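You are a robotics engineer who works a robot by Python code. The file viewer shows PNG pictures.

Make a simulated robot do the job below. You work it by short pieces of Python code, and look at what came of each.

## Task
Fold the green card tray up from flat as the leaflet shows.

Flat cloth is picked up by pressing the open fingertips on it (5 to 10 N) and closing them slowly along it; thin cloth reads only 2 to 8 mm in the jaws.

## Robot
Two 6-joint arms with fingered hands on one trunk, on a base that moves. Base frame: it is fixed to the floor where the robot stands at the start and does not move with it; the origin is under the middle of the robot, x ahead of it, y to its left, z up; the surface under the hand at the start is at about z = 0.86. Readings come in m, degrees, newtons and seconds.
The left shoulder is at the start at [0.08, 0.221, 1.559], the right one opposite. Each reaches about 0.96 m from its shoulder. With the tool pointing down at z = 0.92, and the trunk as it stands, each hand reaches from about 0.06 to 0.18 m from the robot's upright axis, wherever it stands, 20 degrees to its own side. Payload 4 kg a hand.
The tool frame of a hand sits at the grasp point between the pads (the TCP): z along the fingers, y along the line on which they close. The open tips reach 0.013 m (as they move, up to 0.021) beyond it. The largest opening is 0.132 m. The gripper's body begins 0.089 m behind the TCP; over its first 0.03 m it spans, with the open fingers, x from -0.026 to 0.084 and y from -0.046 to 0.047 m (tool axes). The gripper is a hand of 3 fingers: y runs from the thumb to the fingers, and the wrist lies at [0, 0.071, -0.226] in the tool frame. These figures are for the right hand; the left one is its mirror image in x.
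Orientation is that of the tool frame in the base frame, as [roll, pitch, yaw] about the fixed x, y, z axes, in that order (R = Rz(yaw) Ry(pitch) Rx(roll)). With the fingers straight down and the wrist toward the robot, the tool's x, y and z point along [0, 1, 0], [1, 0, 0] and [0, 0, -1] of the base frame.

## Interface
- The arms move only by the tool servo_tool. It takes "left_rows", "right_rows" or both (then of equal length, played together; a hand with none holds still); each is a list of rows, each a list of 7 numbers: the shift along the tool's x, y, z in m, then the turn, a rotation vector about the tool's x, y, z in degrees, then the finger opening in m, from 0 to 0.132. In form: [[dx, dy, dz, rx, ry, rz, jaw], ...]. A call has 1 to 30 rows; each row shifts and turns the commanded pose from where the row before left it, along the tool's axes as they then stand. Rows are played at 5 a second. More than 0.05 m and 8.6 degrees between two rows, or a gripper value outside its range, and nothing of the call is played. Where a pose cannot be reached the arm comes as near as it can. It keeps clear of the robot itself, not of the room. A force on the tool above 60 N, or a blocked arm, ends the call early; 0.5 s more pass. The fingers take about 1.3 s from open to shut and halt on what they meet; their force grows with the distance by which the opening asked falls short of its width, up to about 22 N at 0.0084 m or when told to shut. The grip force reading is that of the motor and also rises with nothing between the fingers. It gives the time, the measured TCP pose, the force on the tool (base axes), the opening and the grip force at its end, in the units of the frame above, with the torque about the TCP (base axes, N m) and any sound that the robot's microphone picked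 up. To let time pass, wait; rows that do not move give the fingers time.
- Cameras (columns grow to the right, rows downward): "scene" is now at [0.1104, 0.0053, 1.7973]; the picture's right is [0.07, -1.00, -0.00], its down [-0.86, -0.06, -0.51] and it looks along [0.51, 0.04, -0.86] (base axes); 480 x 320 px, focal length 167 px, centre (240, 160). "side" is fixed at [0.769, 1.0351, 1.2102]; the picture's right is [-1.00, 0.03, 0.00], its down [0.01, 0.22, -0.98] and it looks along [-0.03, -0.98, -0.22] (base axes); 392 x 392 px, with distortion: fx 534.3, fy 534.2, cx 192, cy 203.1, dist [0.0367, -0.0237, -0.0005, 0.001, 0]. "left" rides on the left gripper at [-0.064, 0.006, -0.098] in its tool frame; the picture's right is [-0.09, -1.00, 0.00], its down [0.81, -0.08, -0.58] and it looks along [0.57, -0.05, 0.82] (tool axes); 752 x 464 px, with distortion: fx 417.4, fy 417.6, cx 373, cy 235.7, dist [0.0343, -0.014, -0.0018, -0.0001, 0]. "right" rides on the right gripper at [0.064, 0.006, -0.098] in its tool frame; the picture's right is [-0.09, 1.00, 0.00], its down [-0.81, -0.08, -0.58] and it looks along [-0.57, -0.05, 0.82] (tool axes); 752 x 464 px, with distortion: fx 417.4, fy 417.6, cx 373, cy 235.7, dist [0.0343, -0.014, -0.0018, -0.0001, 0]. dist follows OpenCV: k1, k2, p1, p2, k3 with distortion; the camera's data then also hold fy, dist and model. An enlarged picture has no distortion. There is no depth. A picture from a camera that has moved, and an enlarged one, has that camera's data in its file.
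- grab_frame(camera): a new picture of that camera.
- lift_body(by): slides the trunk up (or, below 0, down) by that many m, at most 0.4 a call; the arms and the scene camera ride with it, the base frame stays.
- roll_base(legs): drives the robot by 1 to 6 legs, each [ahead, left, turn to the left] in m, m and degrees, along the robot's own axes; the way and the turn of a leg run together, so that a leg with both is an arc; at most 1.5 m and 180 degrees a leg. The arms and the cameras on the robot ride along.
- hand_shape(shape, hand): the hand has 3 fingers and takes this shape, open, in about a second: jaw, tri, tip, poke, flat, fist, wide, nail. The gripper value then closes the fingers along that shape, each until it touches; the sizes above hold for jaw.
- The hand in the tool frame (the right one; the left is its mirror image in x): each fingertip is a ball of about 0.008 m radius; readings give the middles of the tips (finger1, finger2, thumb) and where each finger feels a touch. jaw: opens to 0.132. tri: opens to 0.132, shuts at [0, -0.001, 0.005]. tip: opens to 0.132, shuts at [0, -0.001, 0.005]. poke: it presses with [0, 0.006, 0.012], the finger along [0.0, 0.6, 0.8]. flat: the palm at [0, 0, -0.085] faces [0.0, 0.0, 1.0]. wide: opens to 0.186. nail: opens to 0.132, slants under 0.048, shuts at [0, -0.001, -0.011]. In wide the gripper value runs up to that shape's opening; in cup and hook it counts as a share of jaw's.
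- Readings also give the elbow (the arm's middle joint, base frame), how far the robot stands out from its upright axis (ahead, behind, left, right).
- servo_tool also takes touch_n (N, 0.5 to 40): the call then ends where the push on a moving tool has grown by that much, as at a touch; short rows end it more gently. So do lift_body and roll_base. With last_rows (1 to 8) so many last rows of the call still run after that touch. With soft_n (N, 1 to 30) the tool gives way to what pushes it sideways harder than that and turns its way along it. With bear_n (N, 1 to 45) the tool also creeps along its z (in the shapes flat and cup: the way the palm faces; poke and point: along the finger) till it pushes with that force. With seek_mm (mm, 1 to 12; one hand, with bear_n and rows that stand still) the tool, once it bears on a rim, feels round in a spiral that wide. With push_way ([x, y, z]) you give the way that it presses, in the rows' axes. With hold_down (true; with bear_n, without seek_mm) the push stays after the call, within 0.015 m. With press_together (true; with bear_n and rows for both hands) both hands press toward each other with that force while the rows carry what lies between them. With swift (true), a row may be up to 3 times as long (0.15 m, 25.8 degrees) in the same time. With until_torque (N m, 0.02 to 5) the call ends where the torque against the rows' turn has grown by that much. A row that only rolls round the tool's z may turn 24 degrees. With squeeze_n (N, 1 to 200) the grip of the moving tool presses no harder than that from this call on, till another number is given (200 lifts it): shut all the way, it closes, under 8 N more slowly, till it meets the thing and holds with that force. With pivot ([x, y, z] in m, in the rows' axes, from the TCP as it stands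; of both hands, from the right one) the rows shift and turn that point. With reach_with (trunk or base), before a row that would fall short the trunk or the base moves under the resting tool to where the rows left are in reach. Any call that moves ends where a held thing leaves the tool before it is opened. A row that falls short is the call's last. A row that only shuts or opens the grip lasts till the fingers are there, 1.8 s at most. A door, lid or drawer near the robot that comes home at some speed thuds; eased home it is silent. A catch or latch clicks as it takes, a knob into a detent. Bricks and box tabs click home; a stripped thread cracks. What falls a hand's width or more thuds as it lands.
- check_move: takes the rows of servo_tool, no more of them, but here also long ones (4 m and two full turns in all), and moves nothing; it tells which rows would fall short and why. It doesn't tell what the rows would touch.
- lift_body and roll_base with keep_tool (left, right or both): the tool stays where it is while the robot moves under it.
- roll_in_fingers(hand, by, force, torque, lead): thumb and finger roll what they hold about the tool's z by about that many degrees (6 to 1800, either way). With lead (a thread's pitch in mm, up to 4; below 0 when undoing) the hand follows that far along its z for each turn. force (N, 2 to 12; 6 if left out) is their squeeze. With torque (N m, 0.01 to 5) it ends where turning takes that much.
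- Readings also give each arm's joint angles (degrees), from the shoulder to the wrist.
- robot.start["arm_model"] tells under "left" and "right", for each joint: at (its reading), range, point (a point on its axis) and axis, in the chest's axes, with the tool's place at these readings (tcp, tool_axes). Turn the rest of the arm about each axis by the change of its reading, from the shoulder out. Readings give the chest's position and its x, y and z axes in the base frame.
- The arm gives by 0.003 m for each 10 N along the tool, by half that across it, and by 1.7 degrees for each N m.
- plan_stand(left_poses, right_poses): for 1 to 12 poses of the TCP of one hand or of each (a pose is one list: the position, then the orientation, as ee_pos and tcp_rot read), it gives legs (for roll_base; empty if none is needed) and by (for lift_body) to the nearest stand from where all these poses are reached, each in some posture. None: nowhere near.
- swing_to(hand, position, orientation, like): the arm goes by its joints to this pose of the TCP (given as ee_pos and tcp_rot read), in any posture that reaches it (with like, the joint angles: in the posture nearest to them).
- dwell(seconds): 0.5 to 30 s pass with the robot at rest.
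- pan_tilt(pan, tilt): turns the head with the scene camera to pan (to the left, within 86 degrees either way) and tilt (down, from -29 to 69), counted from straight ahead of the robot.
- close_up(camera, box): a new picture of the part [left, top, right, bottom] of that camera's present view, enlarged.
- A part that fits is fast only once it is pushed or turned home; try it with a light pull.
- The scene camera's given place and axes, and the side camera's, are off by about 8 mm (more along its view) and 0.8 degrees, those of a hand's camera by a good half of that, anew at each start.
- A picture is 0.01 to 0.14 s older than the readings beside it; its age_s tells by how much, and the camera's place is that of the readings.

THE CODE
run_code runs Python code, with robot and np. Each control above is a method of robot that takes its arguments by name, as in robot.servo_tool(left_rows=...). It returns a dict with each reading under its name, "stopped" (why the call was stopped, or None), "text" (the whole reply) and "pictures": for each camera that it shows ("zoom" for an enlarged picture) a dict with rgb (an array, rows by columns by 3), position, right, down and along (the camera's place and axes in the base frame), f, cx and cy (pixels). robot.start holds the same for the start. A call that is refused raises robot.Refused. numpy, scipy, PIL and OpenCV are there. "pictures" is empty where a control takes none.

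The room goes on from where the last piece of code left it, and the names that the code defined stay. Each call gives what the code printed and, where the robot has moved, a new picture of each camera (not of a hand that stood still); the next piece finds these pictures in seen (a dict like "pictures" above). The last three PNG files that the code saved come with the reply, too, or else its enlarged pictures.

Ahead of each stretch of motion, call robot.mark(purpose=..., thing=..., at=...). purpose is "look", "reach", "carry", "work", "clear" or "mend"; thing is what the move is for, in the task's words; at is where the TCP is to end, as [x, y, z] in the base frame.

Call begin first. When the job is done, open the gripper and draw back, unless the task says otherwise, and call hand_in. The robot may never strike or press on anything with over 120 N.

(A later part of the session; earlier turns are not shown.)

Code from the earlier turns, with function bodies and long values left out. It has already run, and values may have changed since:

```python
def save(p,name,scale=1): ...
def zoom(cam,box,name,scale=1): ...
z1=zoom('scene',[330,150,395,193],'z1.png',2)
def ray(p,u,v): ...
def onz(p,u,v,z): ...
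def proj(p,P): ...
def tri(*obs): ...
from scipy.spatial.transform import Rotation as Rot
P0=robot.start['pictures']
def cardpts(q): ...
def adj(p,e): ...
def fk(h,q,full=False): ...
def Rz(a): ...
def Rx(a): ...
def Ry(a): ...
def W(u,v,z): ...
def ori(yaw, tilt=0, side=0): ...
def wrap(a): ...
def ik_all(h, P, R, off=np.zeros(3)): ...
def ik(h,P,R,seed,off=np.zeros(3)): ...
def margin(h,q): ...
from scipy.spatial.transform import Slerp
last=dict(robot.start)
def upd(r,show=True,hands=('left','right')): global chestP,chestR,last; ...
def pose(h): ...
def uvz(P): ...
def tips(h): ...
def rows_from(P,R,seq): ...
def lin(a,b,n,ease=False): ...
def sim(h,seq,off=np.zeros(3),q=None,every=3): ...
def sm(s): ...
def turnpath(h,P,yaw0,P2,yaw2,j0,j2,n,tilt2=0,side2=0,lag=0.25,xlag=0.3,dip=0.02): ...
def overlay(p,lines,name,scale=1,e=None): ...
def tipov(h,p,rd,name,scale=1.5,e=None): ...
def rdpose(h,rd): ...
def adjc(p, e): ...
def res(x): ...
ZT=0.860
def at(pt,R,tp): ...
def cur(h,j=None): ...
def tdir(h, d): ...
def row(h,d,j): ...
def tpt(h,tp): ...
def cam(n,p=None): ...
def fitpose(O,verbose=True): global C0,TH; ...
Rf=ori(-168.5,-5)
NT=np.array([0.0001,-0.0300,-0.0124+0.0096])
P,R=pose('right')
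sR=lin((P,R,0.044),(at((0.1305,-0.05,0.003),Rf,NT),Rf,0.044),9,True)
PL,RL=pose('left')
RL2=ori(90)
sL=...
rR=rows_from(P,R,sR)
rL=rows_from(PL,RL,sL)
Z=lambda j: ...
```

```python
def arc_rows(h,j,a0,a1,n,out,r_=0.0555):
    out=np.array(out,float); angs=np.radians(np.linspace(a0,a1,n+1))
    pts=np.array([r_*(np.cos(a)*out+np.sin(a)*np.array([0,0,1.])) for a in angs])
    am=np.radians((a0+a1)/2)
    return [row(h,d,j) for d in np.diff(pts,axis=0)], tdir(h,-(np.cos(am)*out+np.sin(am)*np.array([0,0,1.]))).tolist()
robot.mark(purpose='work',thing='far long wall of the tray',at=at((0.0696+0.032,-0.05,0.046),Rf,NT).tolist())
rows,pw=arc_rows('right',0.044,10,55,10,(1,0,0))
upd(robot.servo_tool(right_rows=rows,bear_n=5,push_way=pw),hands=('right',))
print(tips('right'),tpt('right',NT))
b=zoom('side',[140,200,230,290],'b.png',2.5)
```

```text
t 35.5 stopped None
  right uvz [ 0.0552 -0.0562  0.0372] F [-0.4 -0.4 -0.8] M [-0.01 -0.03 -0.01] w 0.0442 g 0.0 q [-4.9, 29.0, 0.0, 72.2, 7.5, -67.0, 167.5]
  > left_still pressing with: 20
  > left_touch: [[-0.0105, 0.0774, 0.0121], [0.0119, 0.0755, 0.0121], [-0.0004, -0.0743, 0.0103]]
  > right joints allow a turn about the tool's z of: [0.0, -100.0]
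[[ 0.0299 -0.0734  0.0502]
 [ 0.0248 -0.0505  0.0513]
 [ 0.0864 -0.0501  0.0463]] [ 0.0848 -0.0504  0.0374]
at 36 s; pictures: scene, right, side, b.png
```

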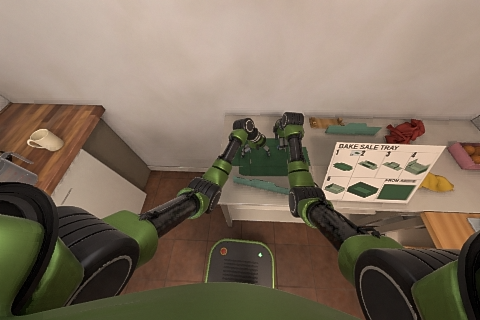

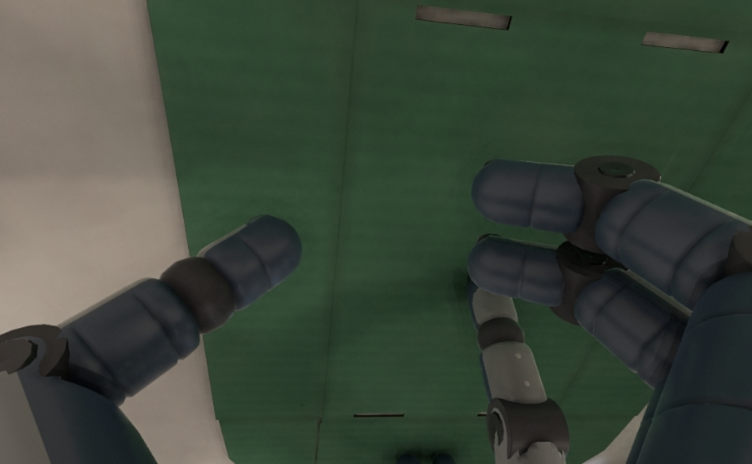

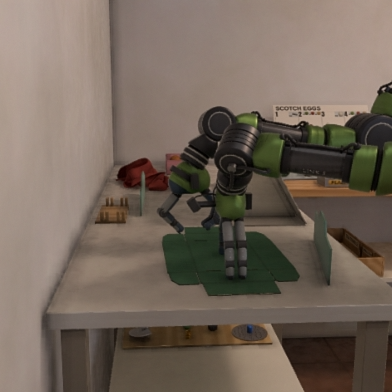

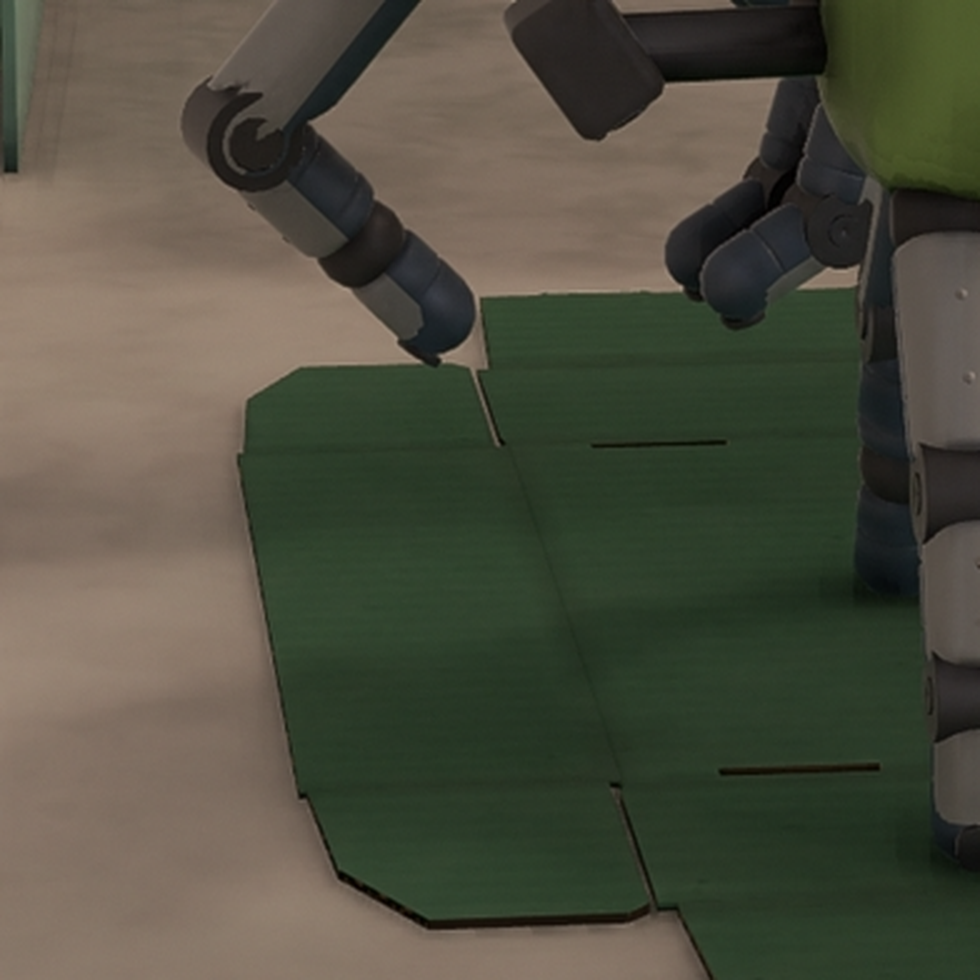

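```python
fitpose([('right',seen['right'],1,{'baseFL':(321,420),'soFL':(354,415),'siFL':(404,415),'siFR':(510,22),'siNR':(644,39),'soNR':(726,46),'soFR':(417,13)}),
('side',b,2.5,{'baseFL':(620,786),'baseFR':(502,444),'tipFR':(481,298),'soFR':(592,445),'siFR':(726,441),'soFL':(720,771),'siFL':(879,765)})])
c=zoom('side',[40,240,392,392],'c.png',2.5)
a=zoom('scene',[190,105,310,215],'a.png',2)
print(c['rgb'].shape)
Sc=cam('scene')
for uv in [(104,107),(90,113),(45,180),(0,245)]: print(uv,onz(Sc,*uv,0.86))
for uv in [(130,207),(142,203),(150,172)]: print(uv,onz(Sc,*uv,0.0))
```

```text
[ 0.6818 -0.0364  0.    ] 4.7476222090986475 res mm [ 0.6 -1.5  1.1 -0.4  0.5 -0.8  0.9  0.7  0.8  0.2 -0.1  0.8  1.4  0.2 -1.5 -0.3 -0.4  0.7 -1.7  0.3 -0.3  0.6 -0.3  0.7 -0.6  0.9 -0.5  1.1]
(392, 392, 3)
(104, 107) [0.9839 1.0929 0.86  ]
(90, 113) [0.9199 1.1573 0.86  ]
(45, 180) [0.4309 1.121  0.86  ]
(0, 245) [0.1286 1.1043 0.86  ]
(130, 207) [0.5183 1.2056 0.    ]
(142, 203) [0.5677 1.1026 0.    ]
(150, 172) [0.913 1.15  0.   ]
at 36 s; pictures: c.png, a.png
```

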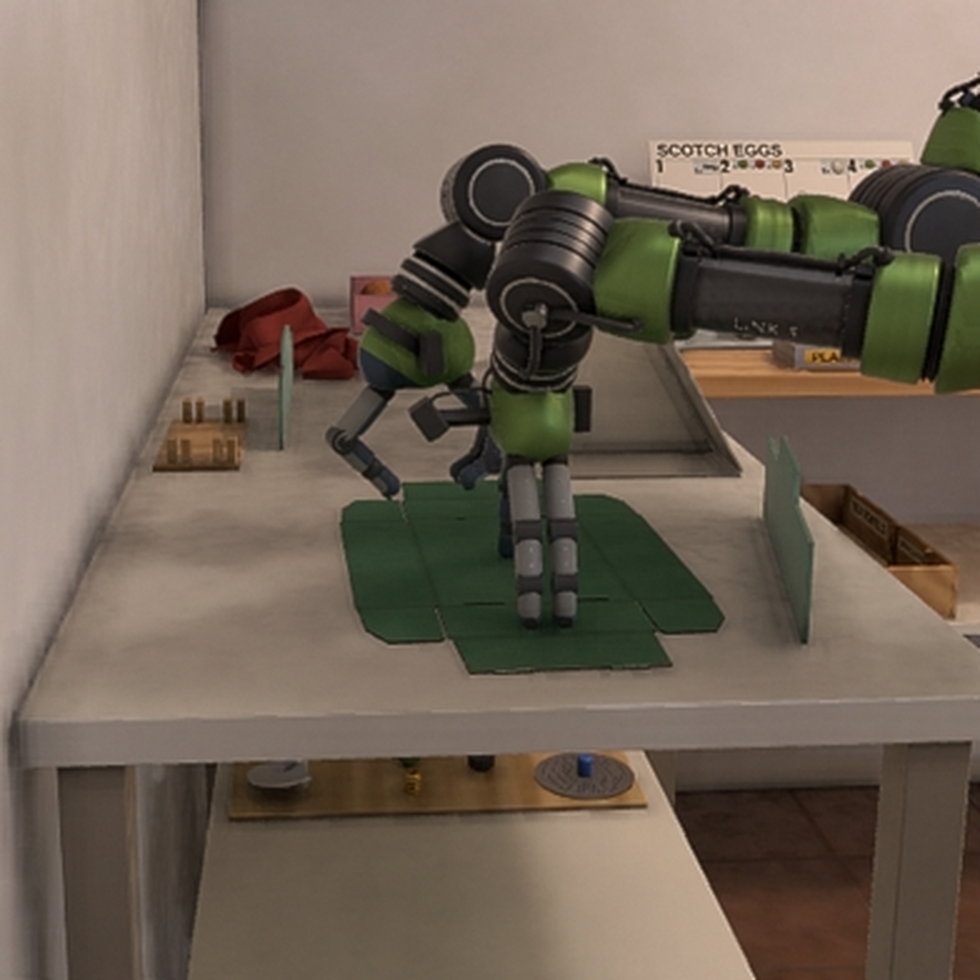

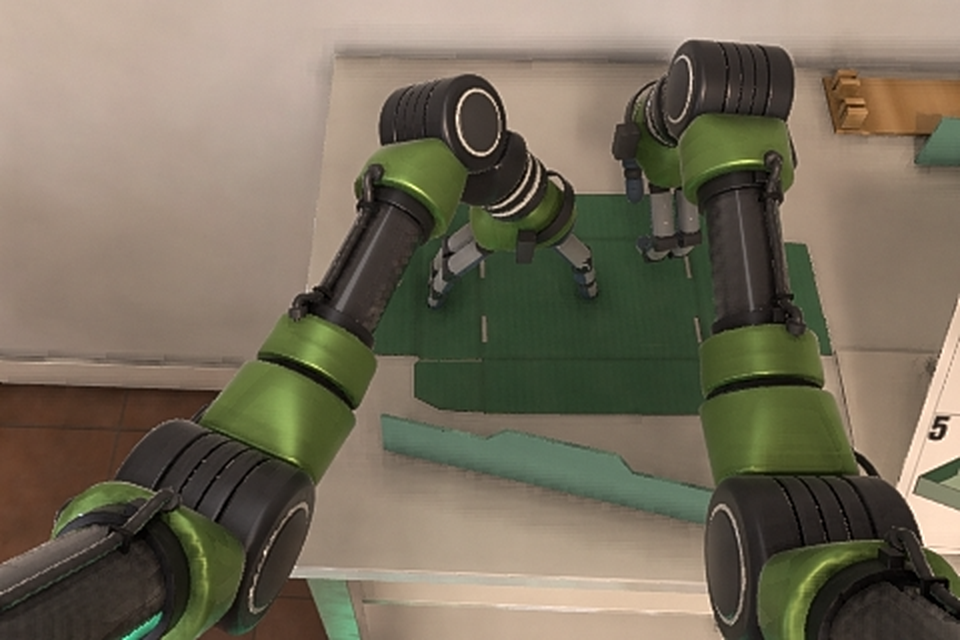

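```python
def px(p,s,u,v): return p,(u+.5)/s-.5,(v+.5)/s-.5
for uv in [(22,722),(500,712),(975,703)]:
    X=onz(*px(cam('side',c),2.5,*uv),ZT); print(X,uvz(X))
for uv in [(335,58),(308,270),(295,566)]:
    X=onz(*px(cam('scene',a),2,*uv),ZT); print(X,uvz(X))
for uv in [(130,110),(400,118),(700,129)]:
    X=onz(cam('left',P0['left']),*uv,ZT); print(X,uvz(X))
def IK(h,P,R,q=None):
    qq=ik(h,P,R,last[h+'_joint angles'] if q is None else q)
    return None if qq is None else (qq.round().tolist(),round(margin(h,qq)))
sh=0.195
print(IK('right',W(0,-0.04,0.015),ori(-90)),IK('right',W(0,-0.04+sh,0.015),ori(-90)))
for yaw in (150,160,170):
    print(yaw,IK('left',W(0.10,0.09+sh,0.0),ori(yaw,-20)),IK('left',W(0.01,0.09+sh,0.05),ori(yaw,-10)),IK('left',W(-0.10,0.09+sh,0.0),ori(yaw,15)),IK('left',W(0,0.13+sh,0.03),ori(yaw,0)))
for yaw in (-140,-150,-160,-170): print(yaw,IK('right',W(0,-0.13+sh,0.03),ori(yaw)),IK('right',W(0,-0.13+0.1,0.03),ori(yaw)))
```

```text
[0.9814 0.2522 0.86  ] [0.3224 0.2629 0.    ]
[0.7111 0.2422 0.86  ] [0.0523 0.2753 0.    ]
[0.4328 0.2333 0.86  ] [-0.2258  0.2894 -0.    ]
[0.982  0.2505 0.86  ] [0.323  0.2611 0.    ]
[0.6899 0.2375 0.86  ] [0.0307 0.2724 0.    ]
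[0.3951 0.2039 0.86  ] [-0.2658  0.2632  0.    ]
[0.7701 0.2435 0.86  ] [0.1112 0.2716 0.    ]
[0.6299 0.2333 0.86  ] [-0.0294  0.2731  0.    ]
[0.4704 0.2247 0.86  ] [-0.189   0.2778  0.    ]
([-0.0, 28.0, 0.0, 68.0, 40.0, -98.0, 91.0], 17) ([-20.0, 32.0, 0.0, 63.0, 39.0, -84.0, 105.0], 31)
150 ([-4.0, 47.0, 0.0, 35.0, 8.0, -63.0, 156.0], 16) ([-4.0, 21.0, 0.0, 87.0, 11.0, -80.0, 159.0], 13) ([0.0, -11.0, 0.0, 111.0, 27.0, -51.0, 147.0], 25) ([3.0, 12.0, 0.0, 94.0, 19.0, -71.0, 151.0], 21)
160 ([-4.0, 47.0, 0.0, 34.0, 5.0, -62.0, 167.0], 5) ([-4.0, 20.0, 0.0, 88.0, 6.0, -79.0, 169.0], 3) ([-4.0, -12.0, 0.0, 112.0, 13.0, -47.0, 164.0], 8) ([2.0, 12.0, 0.0, 95.0, 12.0, -69.0, 163.0], 9)
170 ([-3.0, 47.0, 0.0, 34.0, 1.0, -62.0, 178.0], -6) ([-5.0, 20.0, 0.0, 88.0, 0.0, -78.0, 180.0], -8) ([-8.0, -13.0, 0.0, 113.0, -3.0, -45.0, -176.0], -4) ([0.0, 11.0, 0.0, 96.0, 4.0, -67.0, 174.0], -2)
-140 ([-15.0, 20.0, 0.0, 83.0, 20.0, -69.0, 148.0], 24) ([-4.0, 19.0, 0.0, 85.0, 26.0, -74.0, 138.0], 34)
-150 ([-16.0, 19.0, 0.0, 84.0, 13.0, -66.0, 160.0], 12) ([-5.0, 18.0, 0.0, 87.0, 20.0, -70.0, 149.0], 23)
-160 ([-17.0, 19.0, 0.0, 85.0, 5.0, -65.0, 172.0], 0) ([-6.0, 17.0, 0.0, 88.0, 13.0, -67.0, 161.0], 11)
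-170 ([-19.0, 19.0, 0.0, 85.0, -3.0, -64.0, -176.0], -4) ([-8.0, 17.0, 0.0, 88.0, 5.0, -66.0, 173.0], -1)
at 36 s; pictures: none, as the robot has not moved
```

```python
def spline(keys,n,ease=True):
    # keys: list of (P,R,j); smooth path through them, n rows
    from scipy.interpolate import PchipInterpolator as PI
    from scipy.spatial.transform import RotationSpline
    d=[0]
    for a,b_ in zip(keys[:-1],keys[1:]):
        d.append(d[-1]+max(np.linalg.norm(b_[0]-a[0]),0.12*Rot.from_matrix(a[1].T@b_[1]).magnitude(),0.004))
    d=np.array(d)/d[-1]; fp=PI(d,np.array([k[0] for k in keys])); fj=PI(d,[k[2] for k in keys])
    sl=Slerp(d,Rot.from_matrix([k[1] for k in keys])); out=[]
    for i in range(1,n+1):
        s=i/n
        if ease: s=0.5*s+0.5*sm(s)
        s=min(s,1.0); out.append((fp(s),sl(s).as_matrix(),float(np.clip(fj(s),0,0.186))))
    return out
SH=0.22
TT=np.array([0.0,-0.032,-0.0124])   # thumb ball at opening 0.048 (nail shape)
RLf=ori(161,-22)
PL,RL=pose('left'); PR,RR=pose('right')
kL=[(PL+[0,0,-0.004],RL,0.13),(W(0.003,0.085,0.04),ori(94),0.125),(W(0.05,0.2,0.055),ori(130,-8),0.08),(at((0.142,0.088+SH,0.03),RLf,TT),RLf,0.048)]
kR=[(PR,RR,0.044),(W(0.02,-0.055,0.045),ori(-125,0),0.07),(W(0.002,-0.048,0.03),ori(-95),0.082),(W(0,-0.048,0.018),ori(-90),0.082)]
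sL=spline(kL,16); sR=spline(kR,16)
rL=rows_from(kL[0][0],RL,sL); rR=rows_from(PR,RR,sR)
print(np.abs(rL).max(0),np.abs(rR).max(0))
print(robot.check_move(left_rows=rL,right_rows=rR)['text'])
print(IK('left',at((0.142,0.088+SH,-0.009),RLf,TT),RLf))
```

```text
[0.0211 0.0181 0.014  2.2693 1.3365 6.589  0.1287] [0.0042 0.0044 0.007  0.6606 0.3081 6.143  0.082 ]
every row is in reach
left fingertips at the last pose, as now bent (base frame): [[0.699, 0.322, 0.904], [0.693, 0.298, 0.904], [0.828, 0.276, 0.849]]
right fingertips at the last pose, as now bent (base frame): [[0.701, -0.113, 0.889], [0.677, -0.114, 0.889], [0.684, -0.053, 0.89]]
None
at 36 s; pictures: scene, side
```

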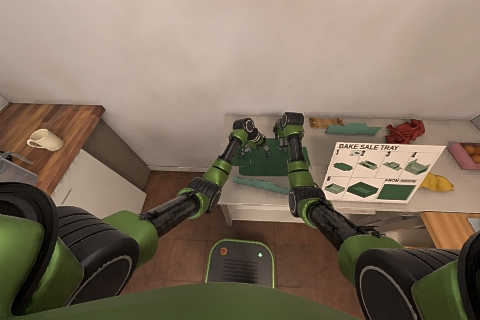

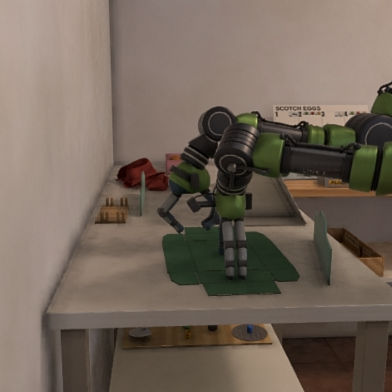

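```python
print(ik('left',at((0.142,0.088+SH,-0.010),RLf,TT),RLf,last['left_joint angles'],np.array([0,0,-0.045])))
kL=[(PL+[0,0,-0.004],RL,0.13),(W(0.003,0.085,0.04),ori(94),0.125),(W(0.05,0.2,0.068),ori(130,-8),0.08),(at((0.142,0.088+SH,0.07),RLf,TT),RLf,0.048)]
kR=[(PR,RR,0.044),(W(0.025,-0.056,0.055),ori(-130,0),0.065),(W(0,-0.048,0.063),ori(-90),0.082)]
sL=spline(kL,15); sR=spline(kR,15)
rL=rows_from(kL[0][0],RL,sL); rR=rows_from(PR,RR,sR)
robot.mark(purpose='mend',thing='green card tray',at=W(0,-0.048,0.018).tolist())
upd(robot.hand_shape(shape='nail',hand='left'),show=False)
upd(robot.servo_tool(left_rows=rL,right_rows=rR))
print(tips('left'),tips('right'),last['left_fingertips'],last['right_fingertips'])
```

```text
[ -0.5447  49.1784   0.      36.2764   4.5504 -68.1566 165.2931]
t 37.6 stopped stopped in row 4 (left hand): the held thing left the tool; the commanded pose is now the measured one
  left uvz [0.0011 0.0854 0.0299] F [ 0.2 -0.2  0.3] M [ 0.01  0.   -0.02] w 0.1173 g 15.8 q [-18.1, 27.7, 0.0, 72.3, 35.8, -81.2, 117.7]
  right uvz [ 0.0524 -0.0559  0.0423] F [-0.2 -0.1  0.1] M [ 0.02 -0.02 -0.04] w 0.0544 g 0.0 q [-3.9, 27.3, 0.0, 75.8, 13.2, -69.3, 158.3]
  > left joints allow a turn about the tool's z of: [80.0, -50.0]
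  > right joints allow a turn about the tool's z of: [10.0, -110.0]
  > stopped in row 4 (left hand): the held thing left the tool; the commanded pose is now the measured one
[[ 0.0079  0.1531  0.0233]
 [-0.0155  0.1497  0.0234]
 [ 0.0061  0.0185  0.0269]] [[ 0.0241 -0.0792  0.0509]
 [ 0.0156 -0.0569  0.0508]
 [ 0.0864 -0.0437  0.0491]] [[-0.0119, 0.067, 0.0061], [0.0117, 0.0654, 0.0063], [-0.0001, -0.0671, 0.0034]] [[0.0121, 0.0351, -0.0063], [-0.0118, 0.0353, -0.006], [0.0002, -0.0356, -0.0092]]
at 38 s; pictures: scene, right, left, side
```

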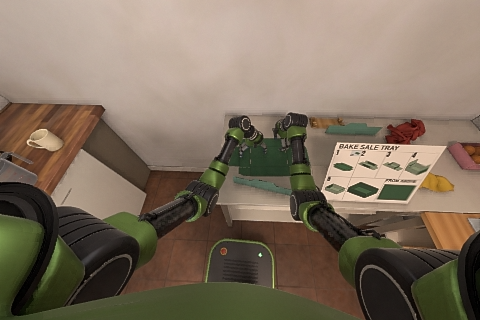

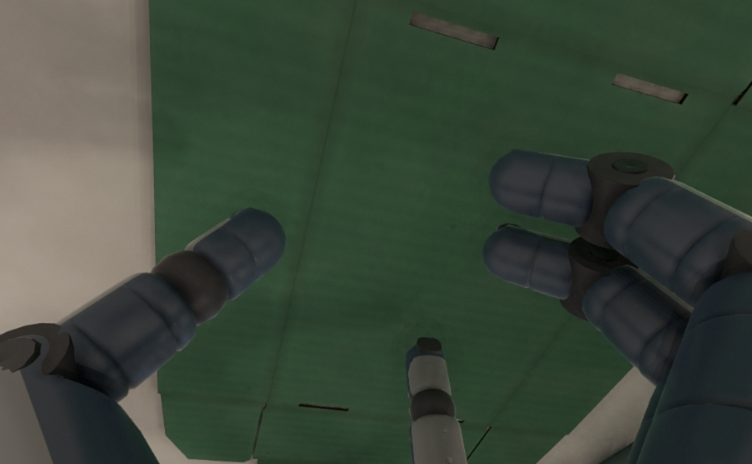

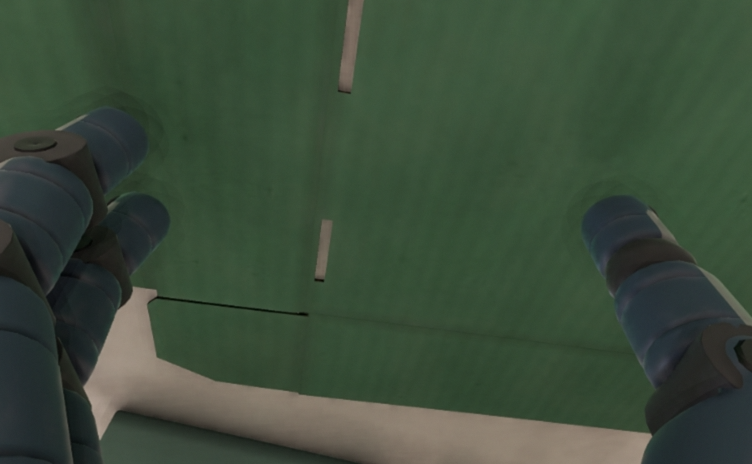

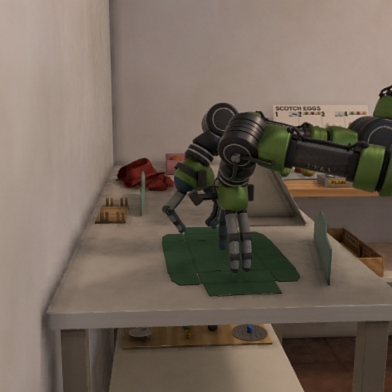

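```python
PL,RL=pose('left'); PR,RR=pose('right')
kL=[(PL,RL,0.117),(W(0.05,0.2,0.068),ori(130,-8),0.08),(at((0.142,0.088+SH,0.07),RLf,TT),RLf,0.048)]
kR=[(PR,RR,0.055),(W(0.025,-0.056,0.055),ori(-130,0),0.065),(W(0,-0.048,0.063),ori(-90),0.085)]
sL=spline(kL,13); sR=spline(kR,13)
rL=rows_from(PL,RL,sL); rR=rows_from(PR,RR,sR)
upd(robot.servo_tool(left_rows=rL,right_rows=rR))
print(tips('left'),tips('right'),last['left_fingertips'],last['right_fingertips'])
if last['stopped'] is None:
    upd(robot.lift_body(by=-0.045))
    print(tips('left'),tips('right'))
```

```text
t 40.9 stopped None
  left uvz [0.111  0.3196 0.0724] F [-0.3  0.1  0.4] M [ 0.   -0.01 -0.02] w 0.0504 g 1.8 q [-0.5, 46.1, 0.0, 49.1, 4.4, -77.4, 165.6]
  right uvz [ 0.0006 -0.0464  0.0637] F [0.4 0.1 0.9] M [-0.02 -0.01 -0.01] w 0.0849 g 0.1 q [0.3, 28.0, 0.0, 77.6, 41.2, -105.0, 96.6]
  > left joints allow a turn about the tool's z of: [40.0, 0.0]
  > right joints allow a turn about the tool's z of: [80.0, -20.0]
[[0.0898 0.3398 0.0924]
 [0.082  0.317  0.0938]
 [0.1429 0.3087 0.0693]] [[ 0.0124 -0.0962  0.0587]
 [-0.0116 -0.0967  0.0574]
 [ 0.0005  0.0043  0.0597]] [[-0.012, 0.0323, -0.0085], [0.0121, 0.0326, -0.0099], [-0.0003, -0.0324, -0.0097]] [[0.0121, 0.0497, 0.0052], [-0.0119, 0.0503, 0.0066], [-0.0003, -0.0507, 0.0037]]
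t 42.2 stopped None
  left uvz [0.1106 0.3195 0.0278] F [-0.3 -0.3  0.7] M [-0.02  0.03  0.01] w 0.0487 g 0.2 q [-0.6, 46.2, 0.0, 48.9, 4.3, -77.2, 165.6]
  right uvz [ 0.0003 -0.0473  0.0188] F [ 0.5 -0.7  0.6] M [-0.01 -0.02  0.01] w 0.0849 g 0.0 q [0.3, 28.0, 0.0, 77.4, 41.2, -104.9, 96.6]
[[0.09   0.3395 0.0494]
 [0.0818 0.3166 0.0496]
 [0.1435 0.3082 0.0259]] [[ 0.0122 -0.097   0.0138]
 [-0.0118 -0.0975  0.0125]
 [ 0.0002  0.0034  0.0148]]
at 42 s; pictures: scene, right, left, side
```

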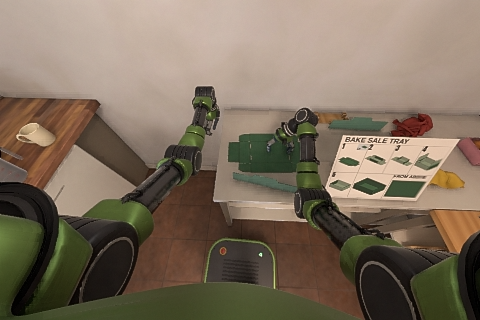

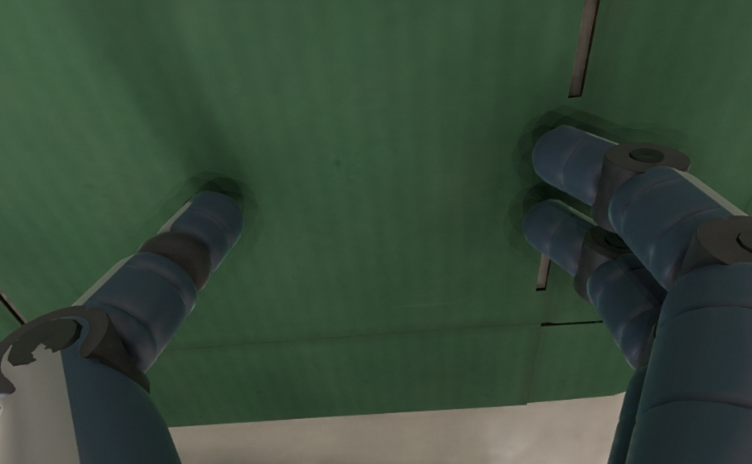

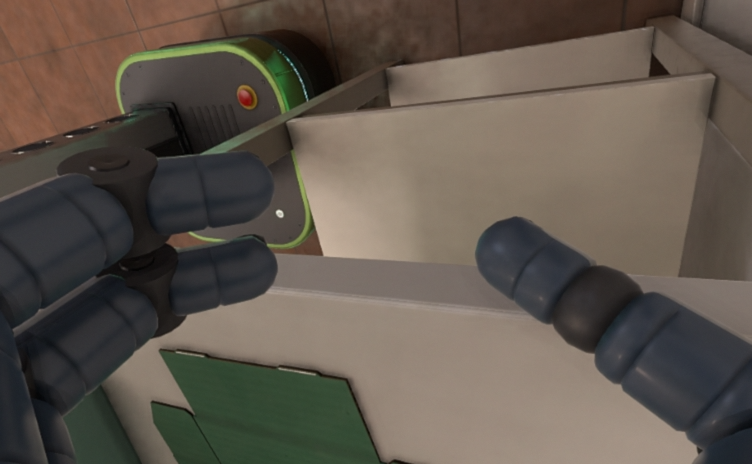

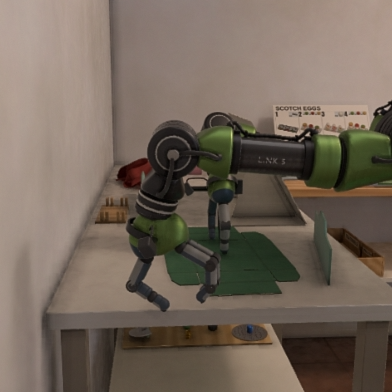

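```python
robot.mark(purpose='carry',thing='green card tray',at=W(0,-0.048+SH,0.014).tolist())
n=16; s=np.array([0.3*(i/n)+0.7*sm(i/n) for i in range(n+1)])*SH
rows=[row('right',(0,0,-0.002),0.085)]+[Z(0.085)]*3+[row('right',(0,d,0),0.085) for d in np.diff(s)]
upd(robot.servo_tool(right_rows=rows,bear_n=10,hold_down=True))
print(tips('right'))
b=zoom('side',[130,210,330,392],'b.png',2.5)
a=zoom('scene',[190,115,290,190],'a.png',2)
```

```text
t 46.9 stopped None
  left uvz [0.1108 0.3198 0.0279] F [-0.6 -0.7 -0.1] M [ 0.02  0.   -0.02] w 0.0487 g 0.0 q [-0.5, 46.3, 0.0, 48.5, 4.3, -77.0, 165.5]
  right uvz [0.0008 0.1732 0.0151] F [ 1.1 -3.1  9.9] M [-0.11 -0.01 -0.04] w 0.0881 g 1.3 q [-22.2, 32.2, 0.0, 69.9, 37.2, -88.3, 111.3]
  > right_still pressing with: 10
  > right_touch: [[0.0121, 0.0562, 0.0137], [-0.0109, 0.0554, 0.0141], [0.0008, -0.0577, 0.0127]]
  > right joints allow a turn about the tool's z of: [60.0, -60.0]
[[ 0.0133  0.1204  0.0106]
 [-0.0118  0.1222  0.0109]
 [ 0.0007  0.2261  0.0104]]
at 47 s; pictures: scene, right, side, b.png, a.png
```

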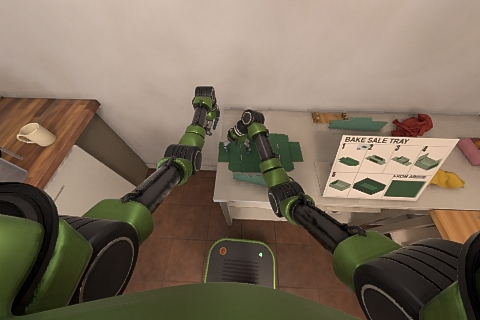

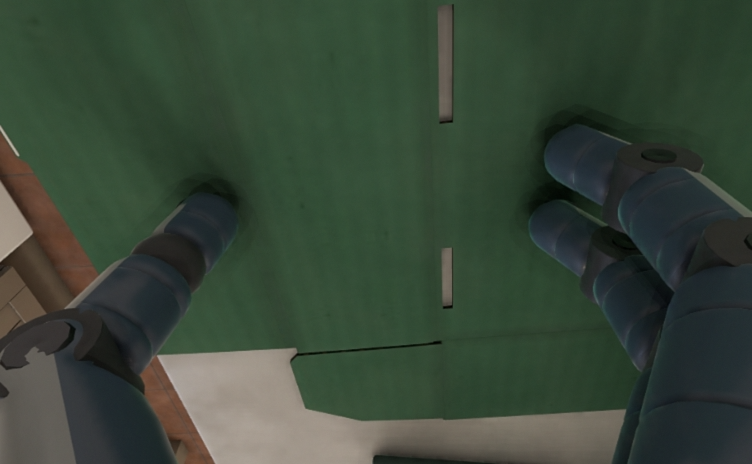

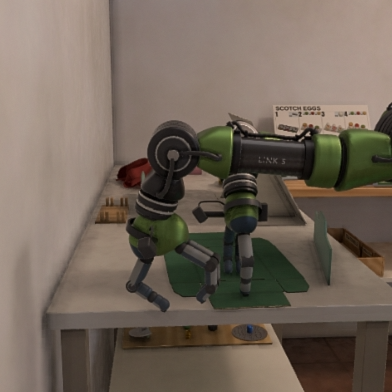

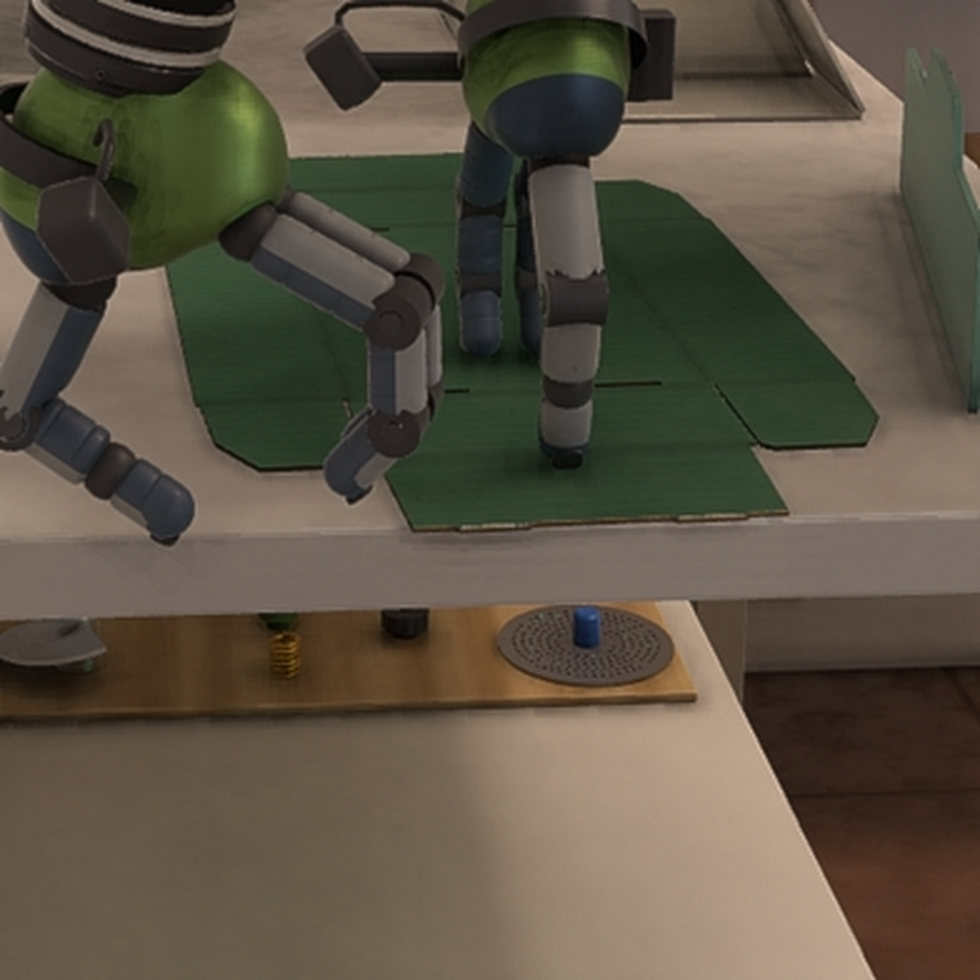

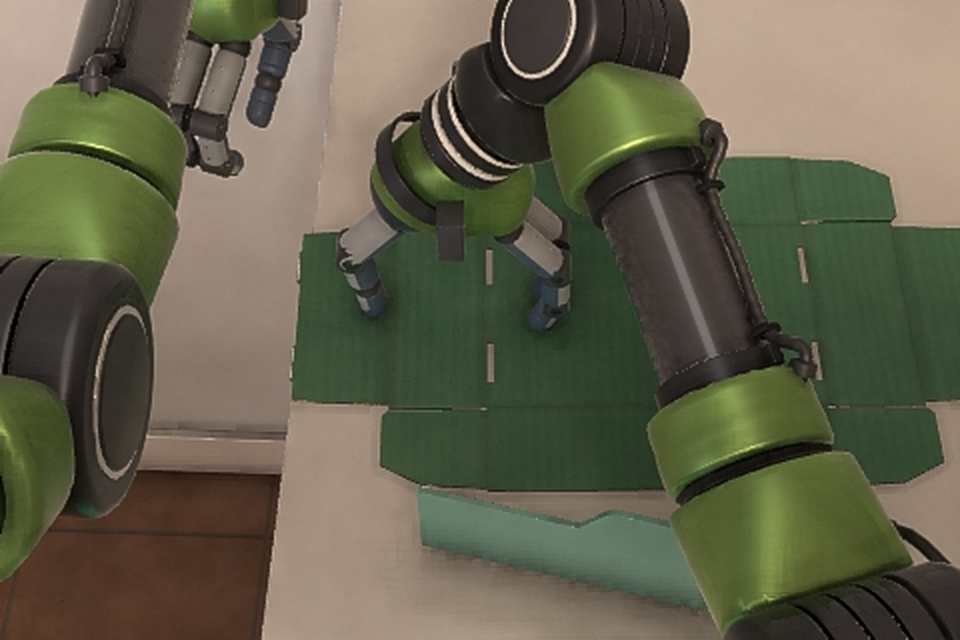

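```python
EDGE=W(0,0.2725,0); 
fitpose([('right',seen['right'],1,{'baseNL':(441,343),'wallNL':(444,419),'siFL':(446,122),'siNL':(447,248),'soNL':(449,307),'soFL':(445,5)}),
('side',b,2.5,{'tipFL':(413,527),'tipNL':(789,512),'baseNL':(717,385),'wallNL':(855,378),'wallFL':(196,404),'wallNR':(709,218)})])
print(uvz(EDGE),tips('right'),tips('left'))
```

```text
[0.678  0.0175 0.    ] 5.476632627574343 res mm [ 0.8 -0.1  0.3  0.5  0.2  0.8  0.2  0.9 -0.3  0.9  0.3  1.4 -1.7  1.4  1.2  0.6 -2.1  0.3  0.1  0.8 -1.2  0.8 -0.2  0.7]
[0.0021 0.2185 0.    ] [[ 0.0134  0.0662  0.0106]
 [-0.0116  0.0683  0.0109]
 [ 0.0021  0.1721  0.0104]] [[0.0931 0.2846 0.0495]
 [0.0845 0.2618 0.0497]
 [0.1461 0.2526 0.026 ]]
at 47 s; pictures: none, as the robot has not moved
```

```python
PR,RR=pose('right')
kR=[(PR+[0,0,-0.003],RR,0.088),(W(0,0.105,0.026),ori(-90),0.095),(W(0,-0.04,0.026),ori(-90),0.128),(W(0,-0.055,0.0175),ori(-90),0.132)]
sR=spline(kR,10); rR=rows_from(kR[0][0],RR,sR)
robot.mark(purpose='mend',thing='green card tray',at=kR[-1][0].tolist())
upd(robot.servo_tool(right_rows=rR),hands=('right',))
upd(robot.hand_shape(shape='jaw',hand='right'),hands=('right',))
print(last['right_fingertips'])
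robot.mark(purpose='carry',thing='green card tray',at=W(0,-0.055+0.1665,0.013).tolist())
n=8; s=np.array([0.3*(i/n)+0.7*sm(i/n) for i in range(n+1)])*0.06
rows=[row('right',(0,0,-0.002),0.132)]+[Z(0.132)]*4+[row('right',(0,d,0),0.132) for d in np.diff(s)]
upd(robot.servo_tool(right_rows=rows,bear_n=8,hold_down=True),hands=('right',))
print(tips('right'))
```

```text
t 49.4 stopped None
  right uvz [-0.0009 -0.0528  0.0163] F [0.1 0.3 0.6] M [ 0.01  0.   -0.02] w 0.1321 g 0.1 q [-4.4, 27.7, 0.0, 77.5, 41.3, -102.2, 99.1]
  > right joints allow a turn about the tool's z of: [70.0, -20.0]
t 50.3 stopped None
  right uvz [-0.0008 -0.0527  0.0165] F [-0.4 -0.3 -0.1] M [-0.02  0.01 -0.01] w 0.1321 g 0.0 q [-4.4, 27.7, 0.0, 77.5, 41.3, -102.2, 99.1]
[[0.0122, 0.0743, 0.005], [-0.0118, 0.0741, 0.0053], [0.0008, -0.077, 0.0035]]
t 53.6 stopped None
  right uvz [-0.0006  0.0061  0.0133] F [ 0.3 -3.1  7.8] M [-0.21 -0.03 -0.02] w 0.1318 g 0.0 q [-10.7, 28.2, 0.0, 76.2, 40.1, -97.5, 103.1]
  > right_still pressing with: 8
  > right_touch: [[0.0117, 0.0745, 0.0121], [-0.0125, 0.0739, 0.012], [-0.0001, -0.0752, 0.0107]]
  > right joints allow a turn about the tool's z of: [70.0, -30.0]
[[ 0.0118 -0.0682  0.0084]
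 [-0.0126 -0.0678  0.0081]
 [ 0.0002  0.0813  0.0093]]
at 54 s; pictures: scene, right, side
```

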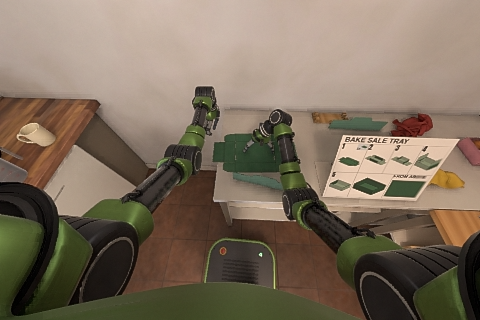

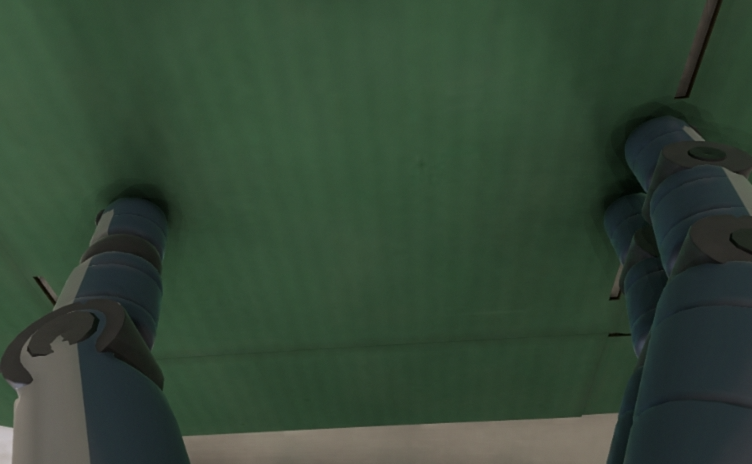

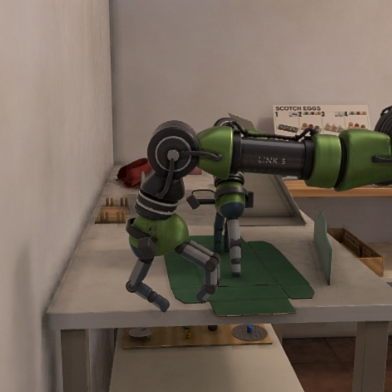

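```python
b=zoom('side',[150,220,340,340],'b.png',2.5)
a=zoom('scene',[200,120,310,195],'a.png',2)
```

```text
at 54 s; pictures: b.png, a.png
```

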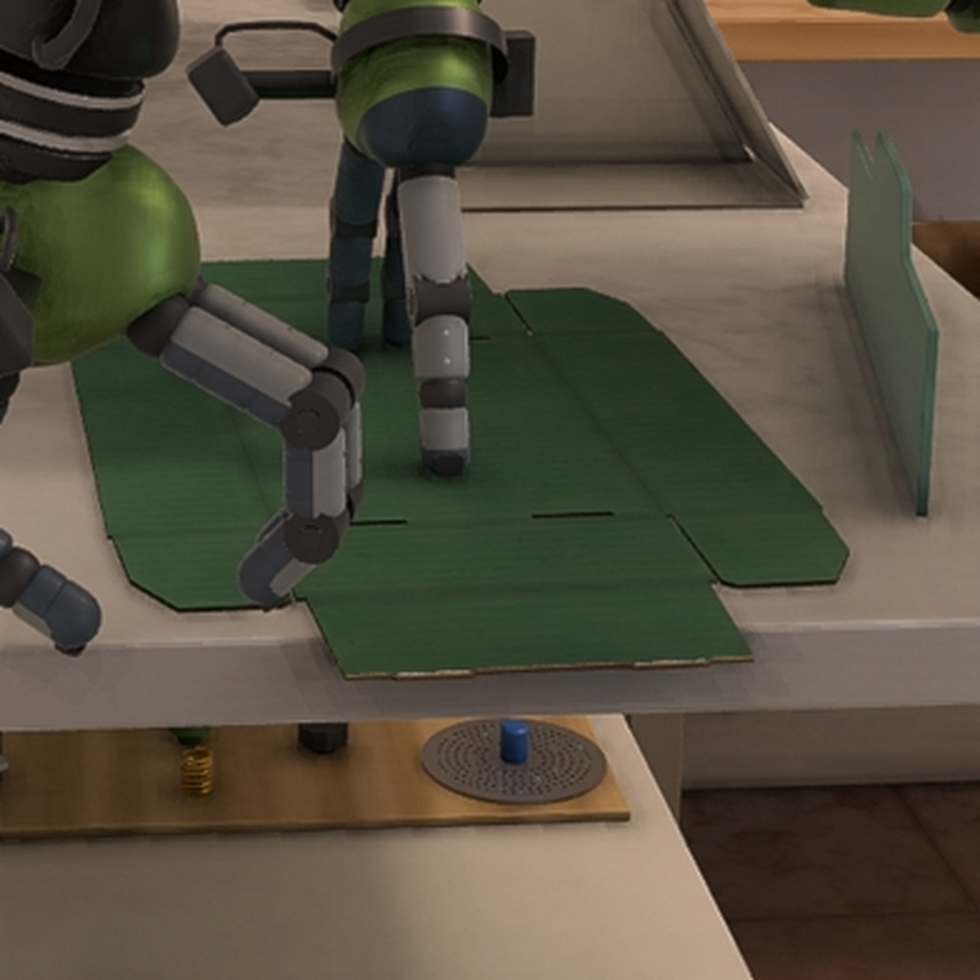

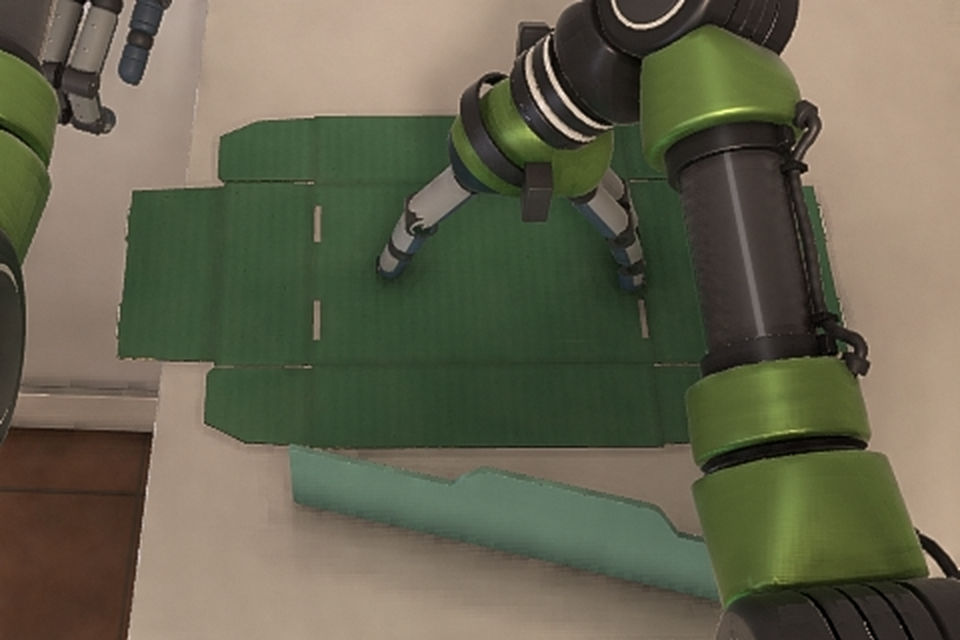

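```python
fitpose([('right',seen['right'],1,{'baseNR':(609,334),'wallNR':(583,416),'siFR':(682,97),'soNR':(615,299)}),
('side',b,2.5,{'tipFL':(345,675),'tipNL':(753,657),'baseNL':(671,516),'wallNL':(823,509),'wallFL':(107,536),'wallNR':(662,332),'baseNR':(532,334),'siNL':(532,516),'soNL':(613,513)}),
('scene',a,2,{'baseFL':(314,183),'baseNL':(311,367),'baseNR':(654,365),'tipFL':(133,190),'tipNL':(118,357),'tipFR':(814,186),'wallFL':(315,117)})])
print(uvz(EDGE),tips('right'),tips('left'))
Sc=cam('scene')
print(tri(px(cam('scene',z1),2,922,52),px(cam('scene'),1,447,146.5)))
print(W(0,-0.232,0))
```

```text
[0.6748 0.0437 0.    ] 5.400721524020547 res mm [ 0.5  0.7 -0.3  0.5  0.8  1.1  0.4  0.8 -1.2  0.5  1.7  0.1 -1.1 -0.5  0.2 -0.2 -0.   0.3 -0.1 -0.5  0.   0.4  0.2  0.5 -0.   0.4  0.4 -0.5  0.9 -1.  -0.3
 -0.7 -0.1 -0.4 -0.5  1.2 -1.5  0.2  0.2 -0.4]
[0.0025 0.1921 0.    ] [[ 0.0126 -0.0945  0.0084]
 [-0.0118 -0.0942  0.0081]
 [ 0.0008  0.0549  0.0093]] [[0.0952 0.258  0.0485]
 [0.0867 0.2353 0.0487]
 [0.1483 0.2262 0.025 ]]
(array([ 0.7054, -0.8256,  0.9915]), [np.float64(0.010578530981425362), np.float64(0.010578530981425431)])
[ 0.6967 -0.1873  0.86  ]
at 54 s; pictures: none, as the robot has not moved
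```

```python
FT=np.array([0,0.0742,0.0052])
Rp=ori(-90,3)
PR,RR=pose('right')
kR=[(PR+[0,0,-0.0024],RR,0.132),(W(0,-0.035,0.026),ori(-90),0.132),(at((0,-0.225,0.02),Rp,FT),Rp,0.132),(at((0,-0.236,0.0105),Rp,FT),Rp,0.132)]
sR=spline(kR,10); rR=rows_from(kR[0][0],RR,sR)
robot.mark(purpose='mend',thing='green card tray',at=kR[-1][0].tolist())
upd(robot.servo_tool(right_rows=rR),hands=('right',)); print(tips('right'))
D=0.14+0.008
robot.mark(purpose='carry',thing='green card tray',at=at((0,-0.236+D,0.007),Rp,FT).tolist())
n=14; s=np.array([0.2*(i/n)+0.8*sm(i/n) for i in range(n+1)])*D
rows=[row('right',(0,0,-0.002),0.132)]+[Z(0.132)]*3+[row('right',(0,d,0),0.132) for d in np.diff(s)]
upd(robot.servo_tool(right_rows=rows,bear_n=3,push_way=tdir('right',(0,0,-1)).tolist()),hands=('right',))
print(tips('right'))
b=zoom('side',[130,220,340,392],'b.png',2.5)
a=zoom('scene',[180,120,290,195],'a.png',2)
```

```text
t 56.1 stopped None
  right uvz [-0.0006 -0.163   0.0179] F [-0.1 -0.7  0.2] M [-0.07  0.01  0.04] w 0.1318 g 0.1 q [5.3, 29.1, 0.0, 74.6, 44.9, -107.2, 91.7]
  > right_touch: [-, [-0.0123, 0.0741, 0.0133], -]
  > right joints allow a turn about the tool's z of: [80.0, -10.0]
[[ 0.0112 -0.2362  0.0087]
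 [-0.0131 -0.2365  0.0071]
 [ 0.0004 -0.0877  0.0185]]
t 60.2 stopped None
  right uvz [-0.0014 -0.0143  0.0162] F [ 0.4 -1.2  2.2] M [-0.17 -0.02 -0.01] w 0.131 g 0.1 q [-10.1, 27.8, 0.0, 76.6, 43.2, -97.2, 103.1]
  > right_touch: [[0.0122, 0.0744, 0.0127], [-0.0112, 0.0744, 0.0119], -]
  > right joints allow a turn about the tool's z of: [70.0, -30.0]
[[ 0.0114 -0.0886  0.0079]
 [-0.0135 -0.0885  0.0079]
 [-0.0006  0.061   0.0161]]
at 60 s; pictures: scene, right, side, b.png, a.png
```

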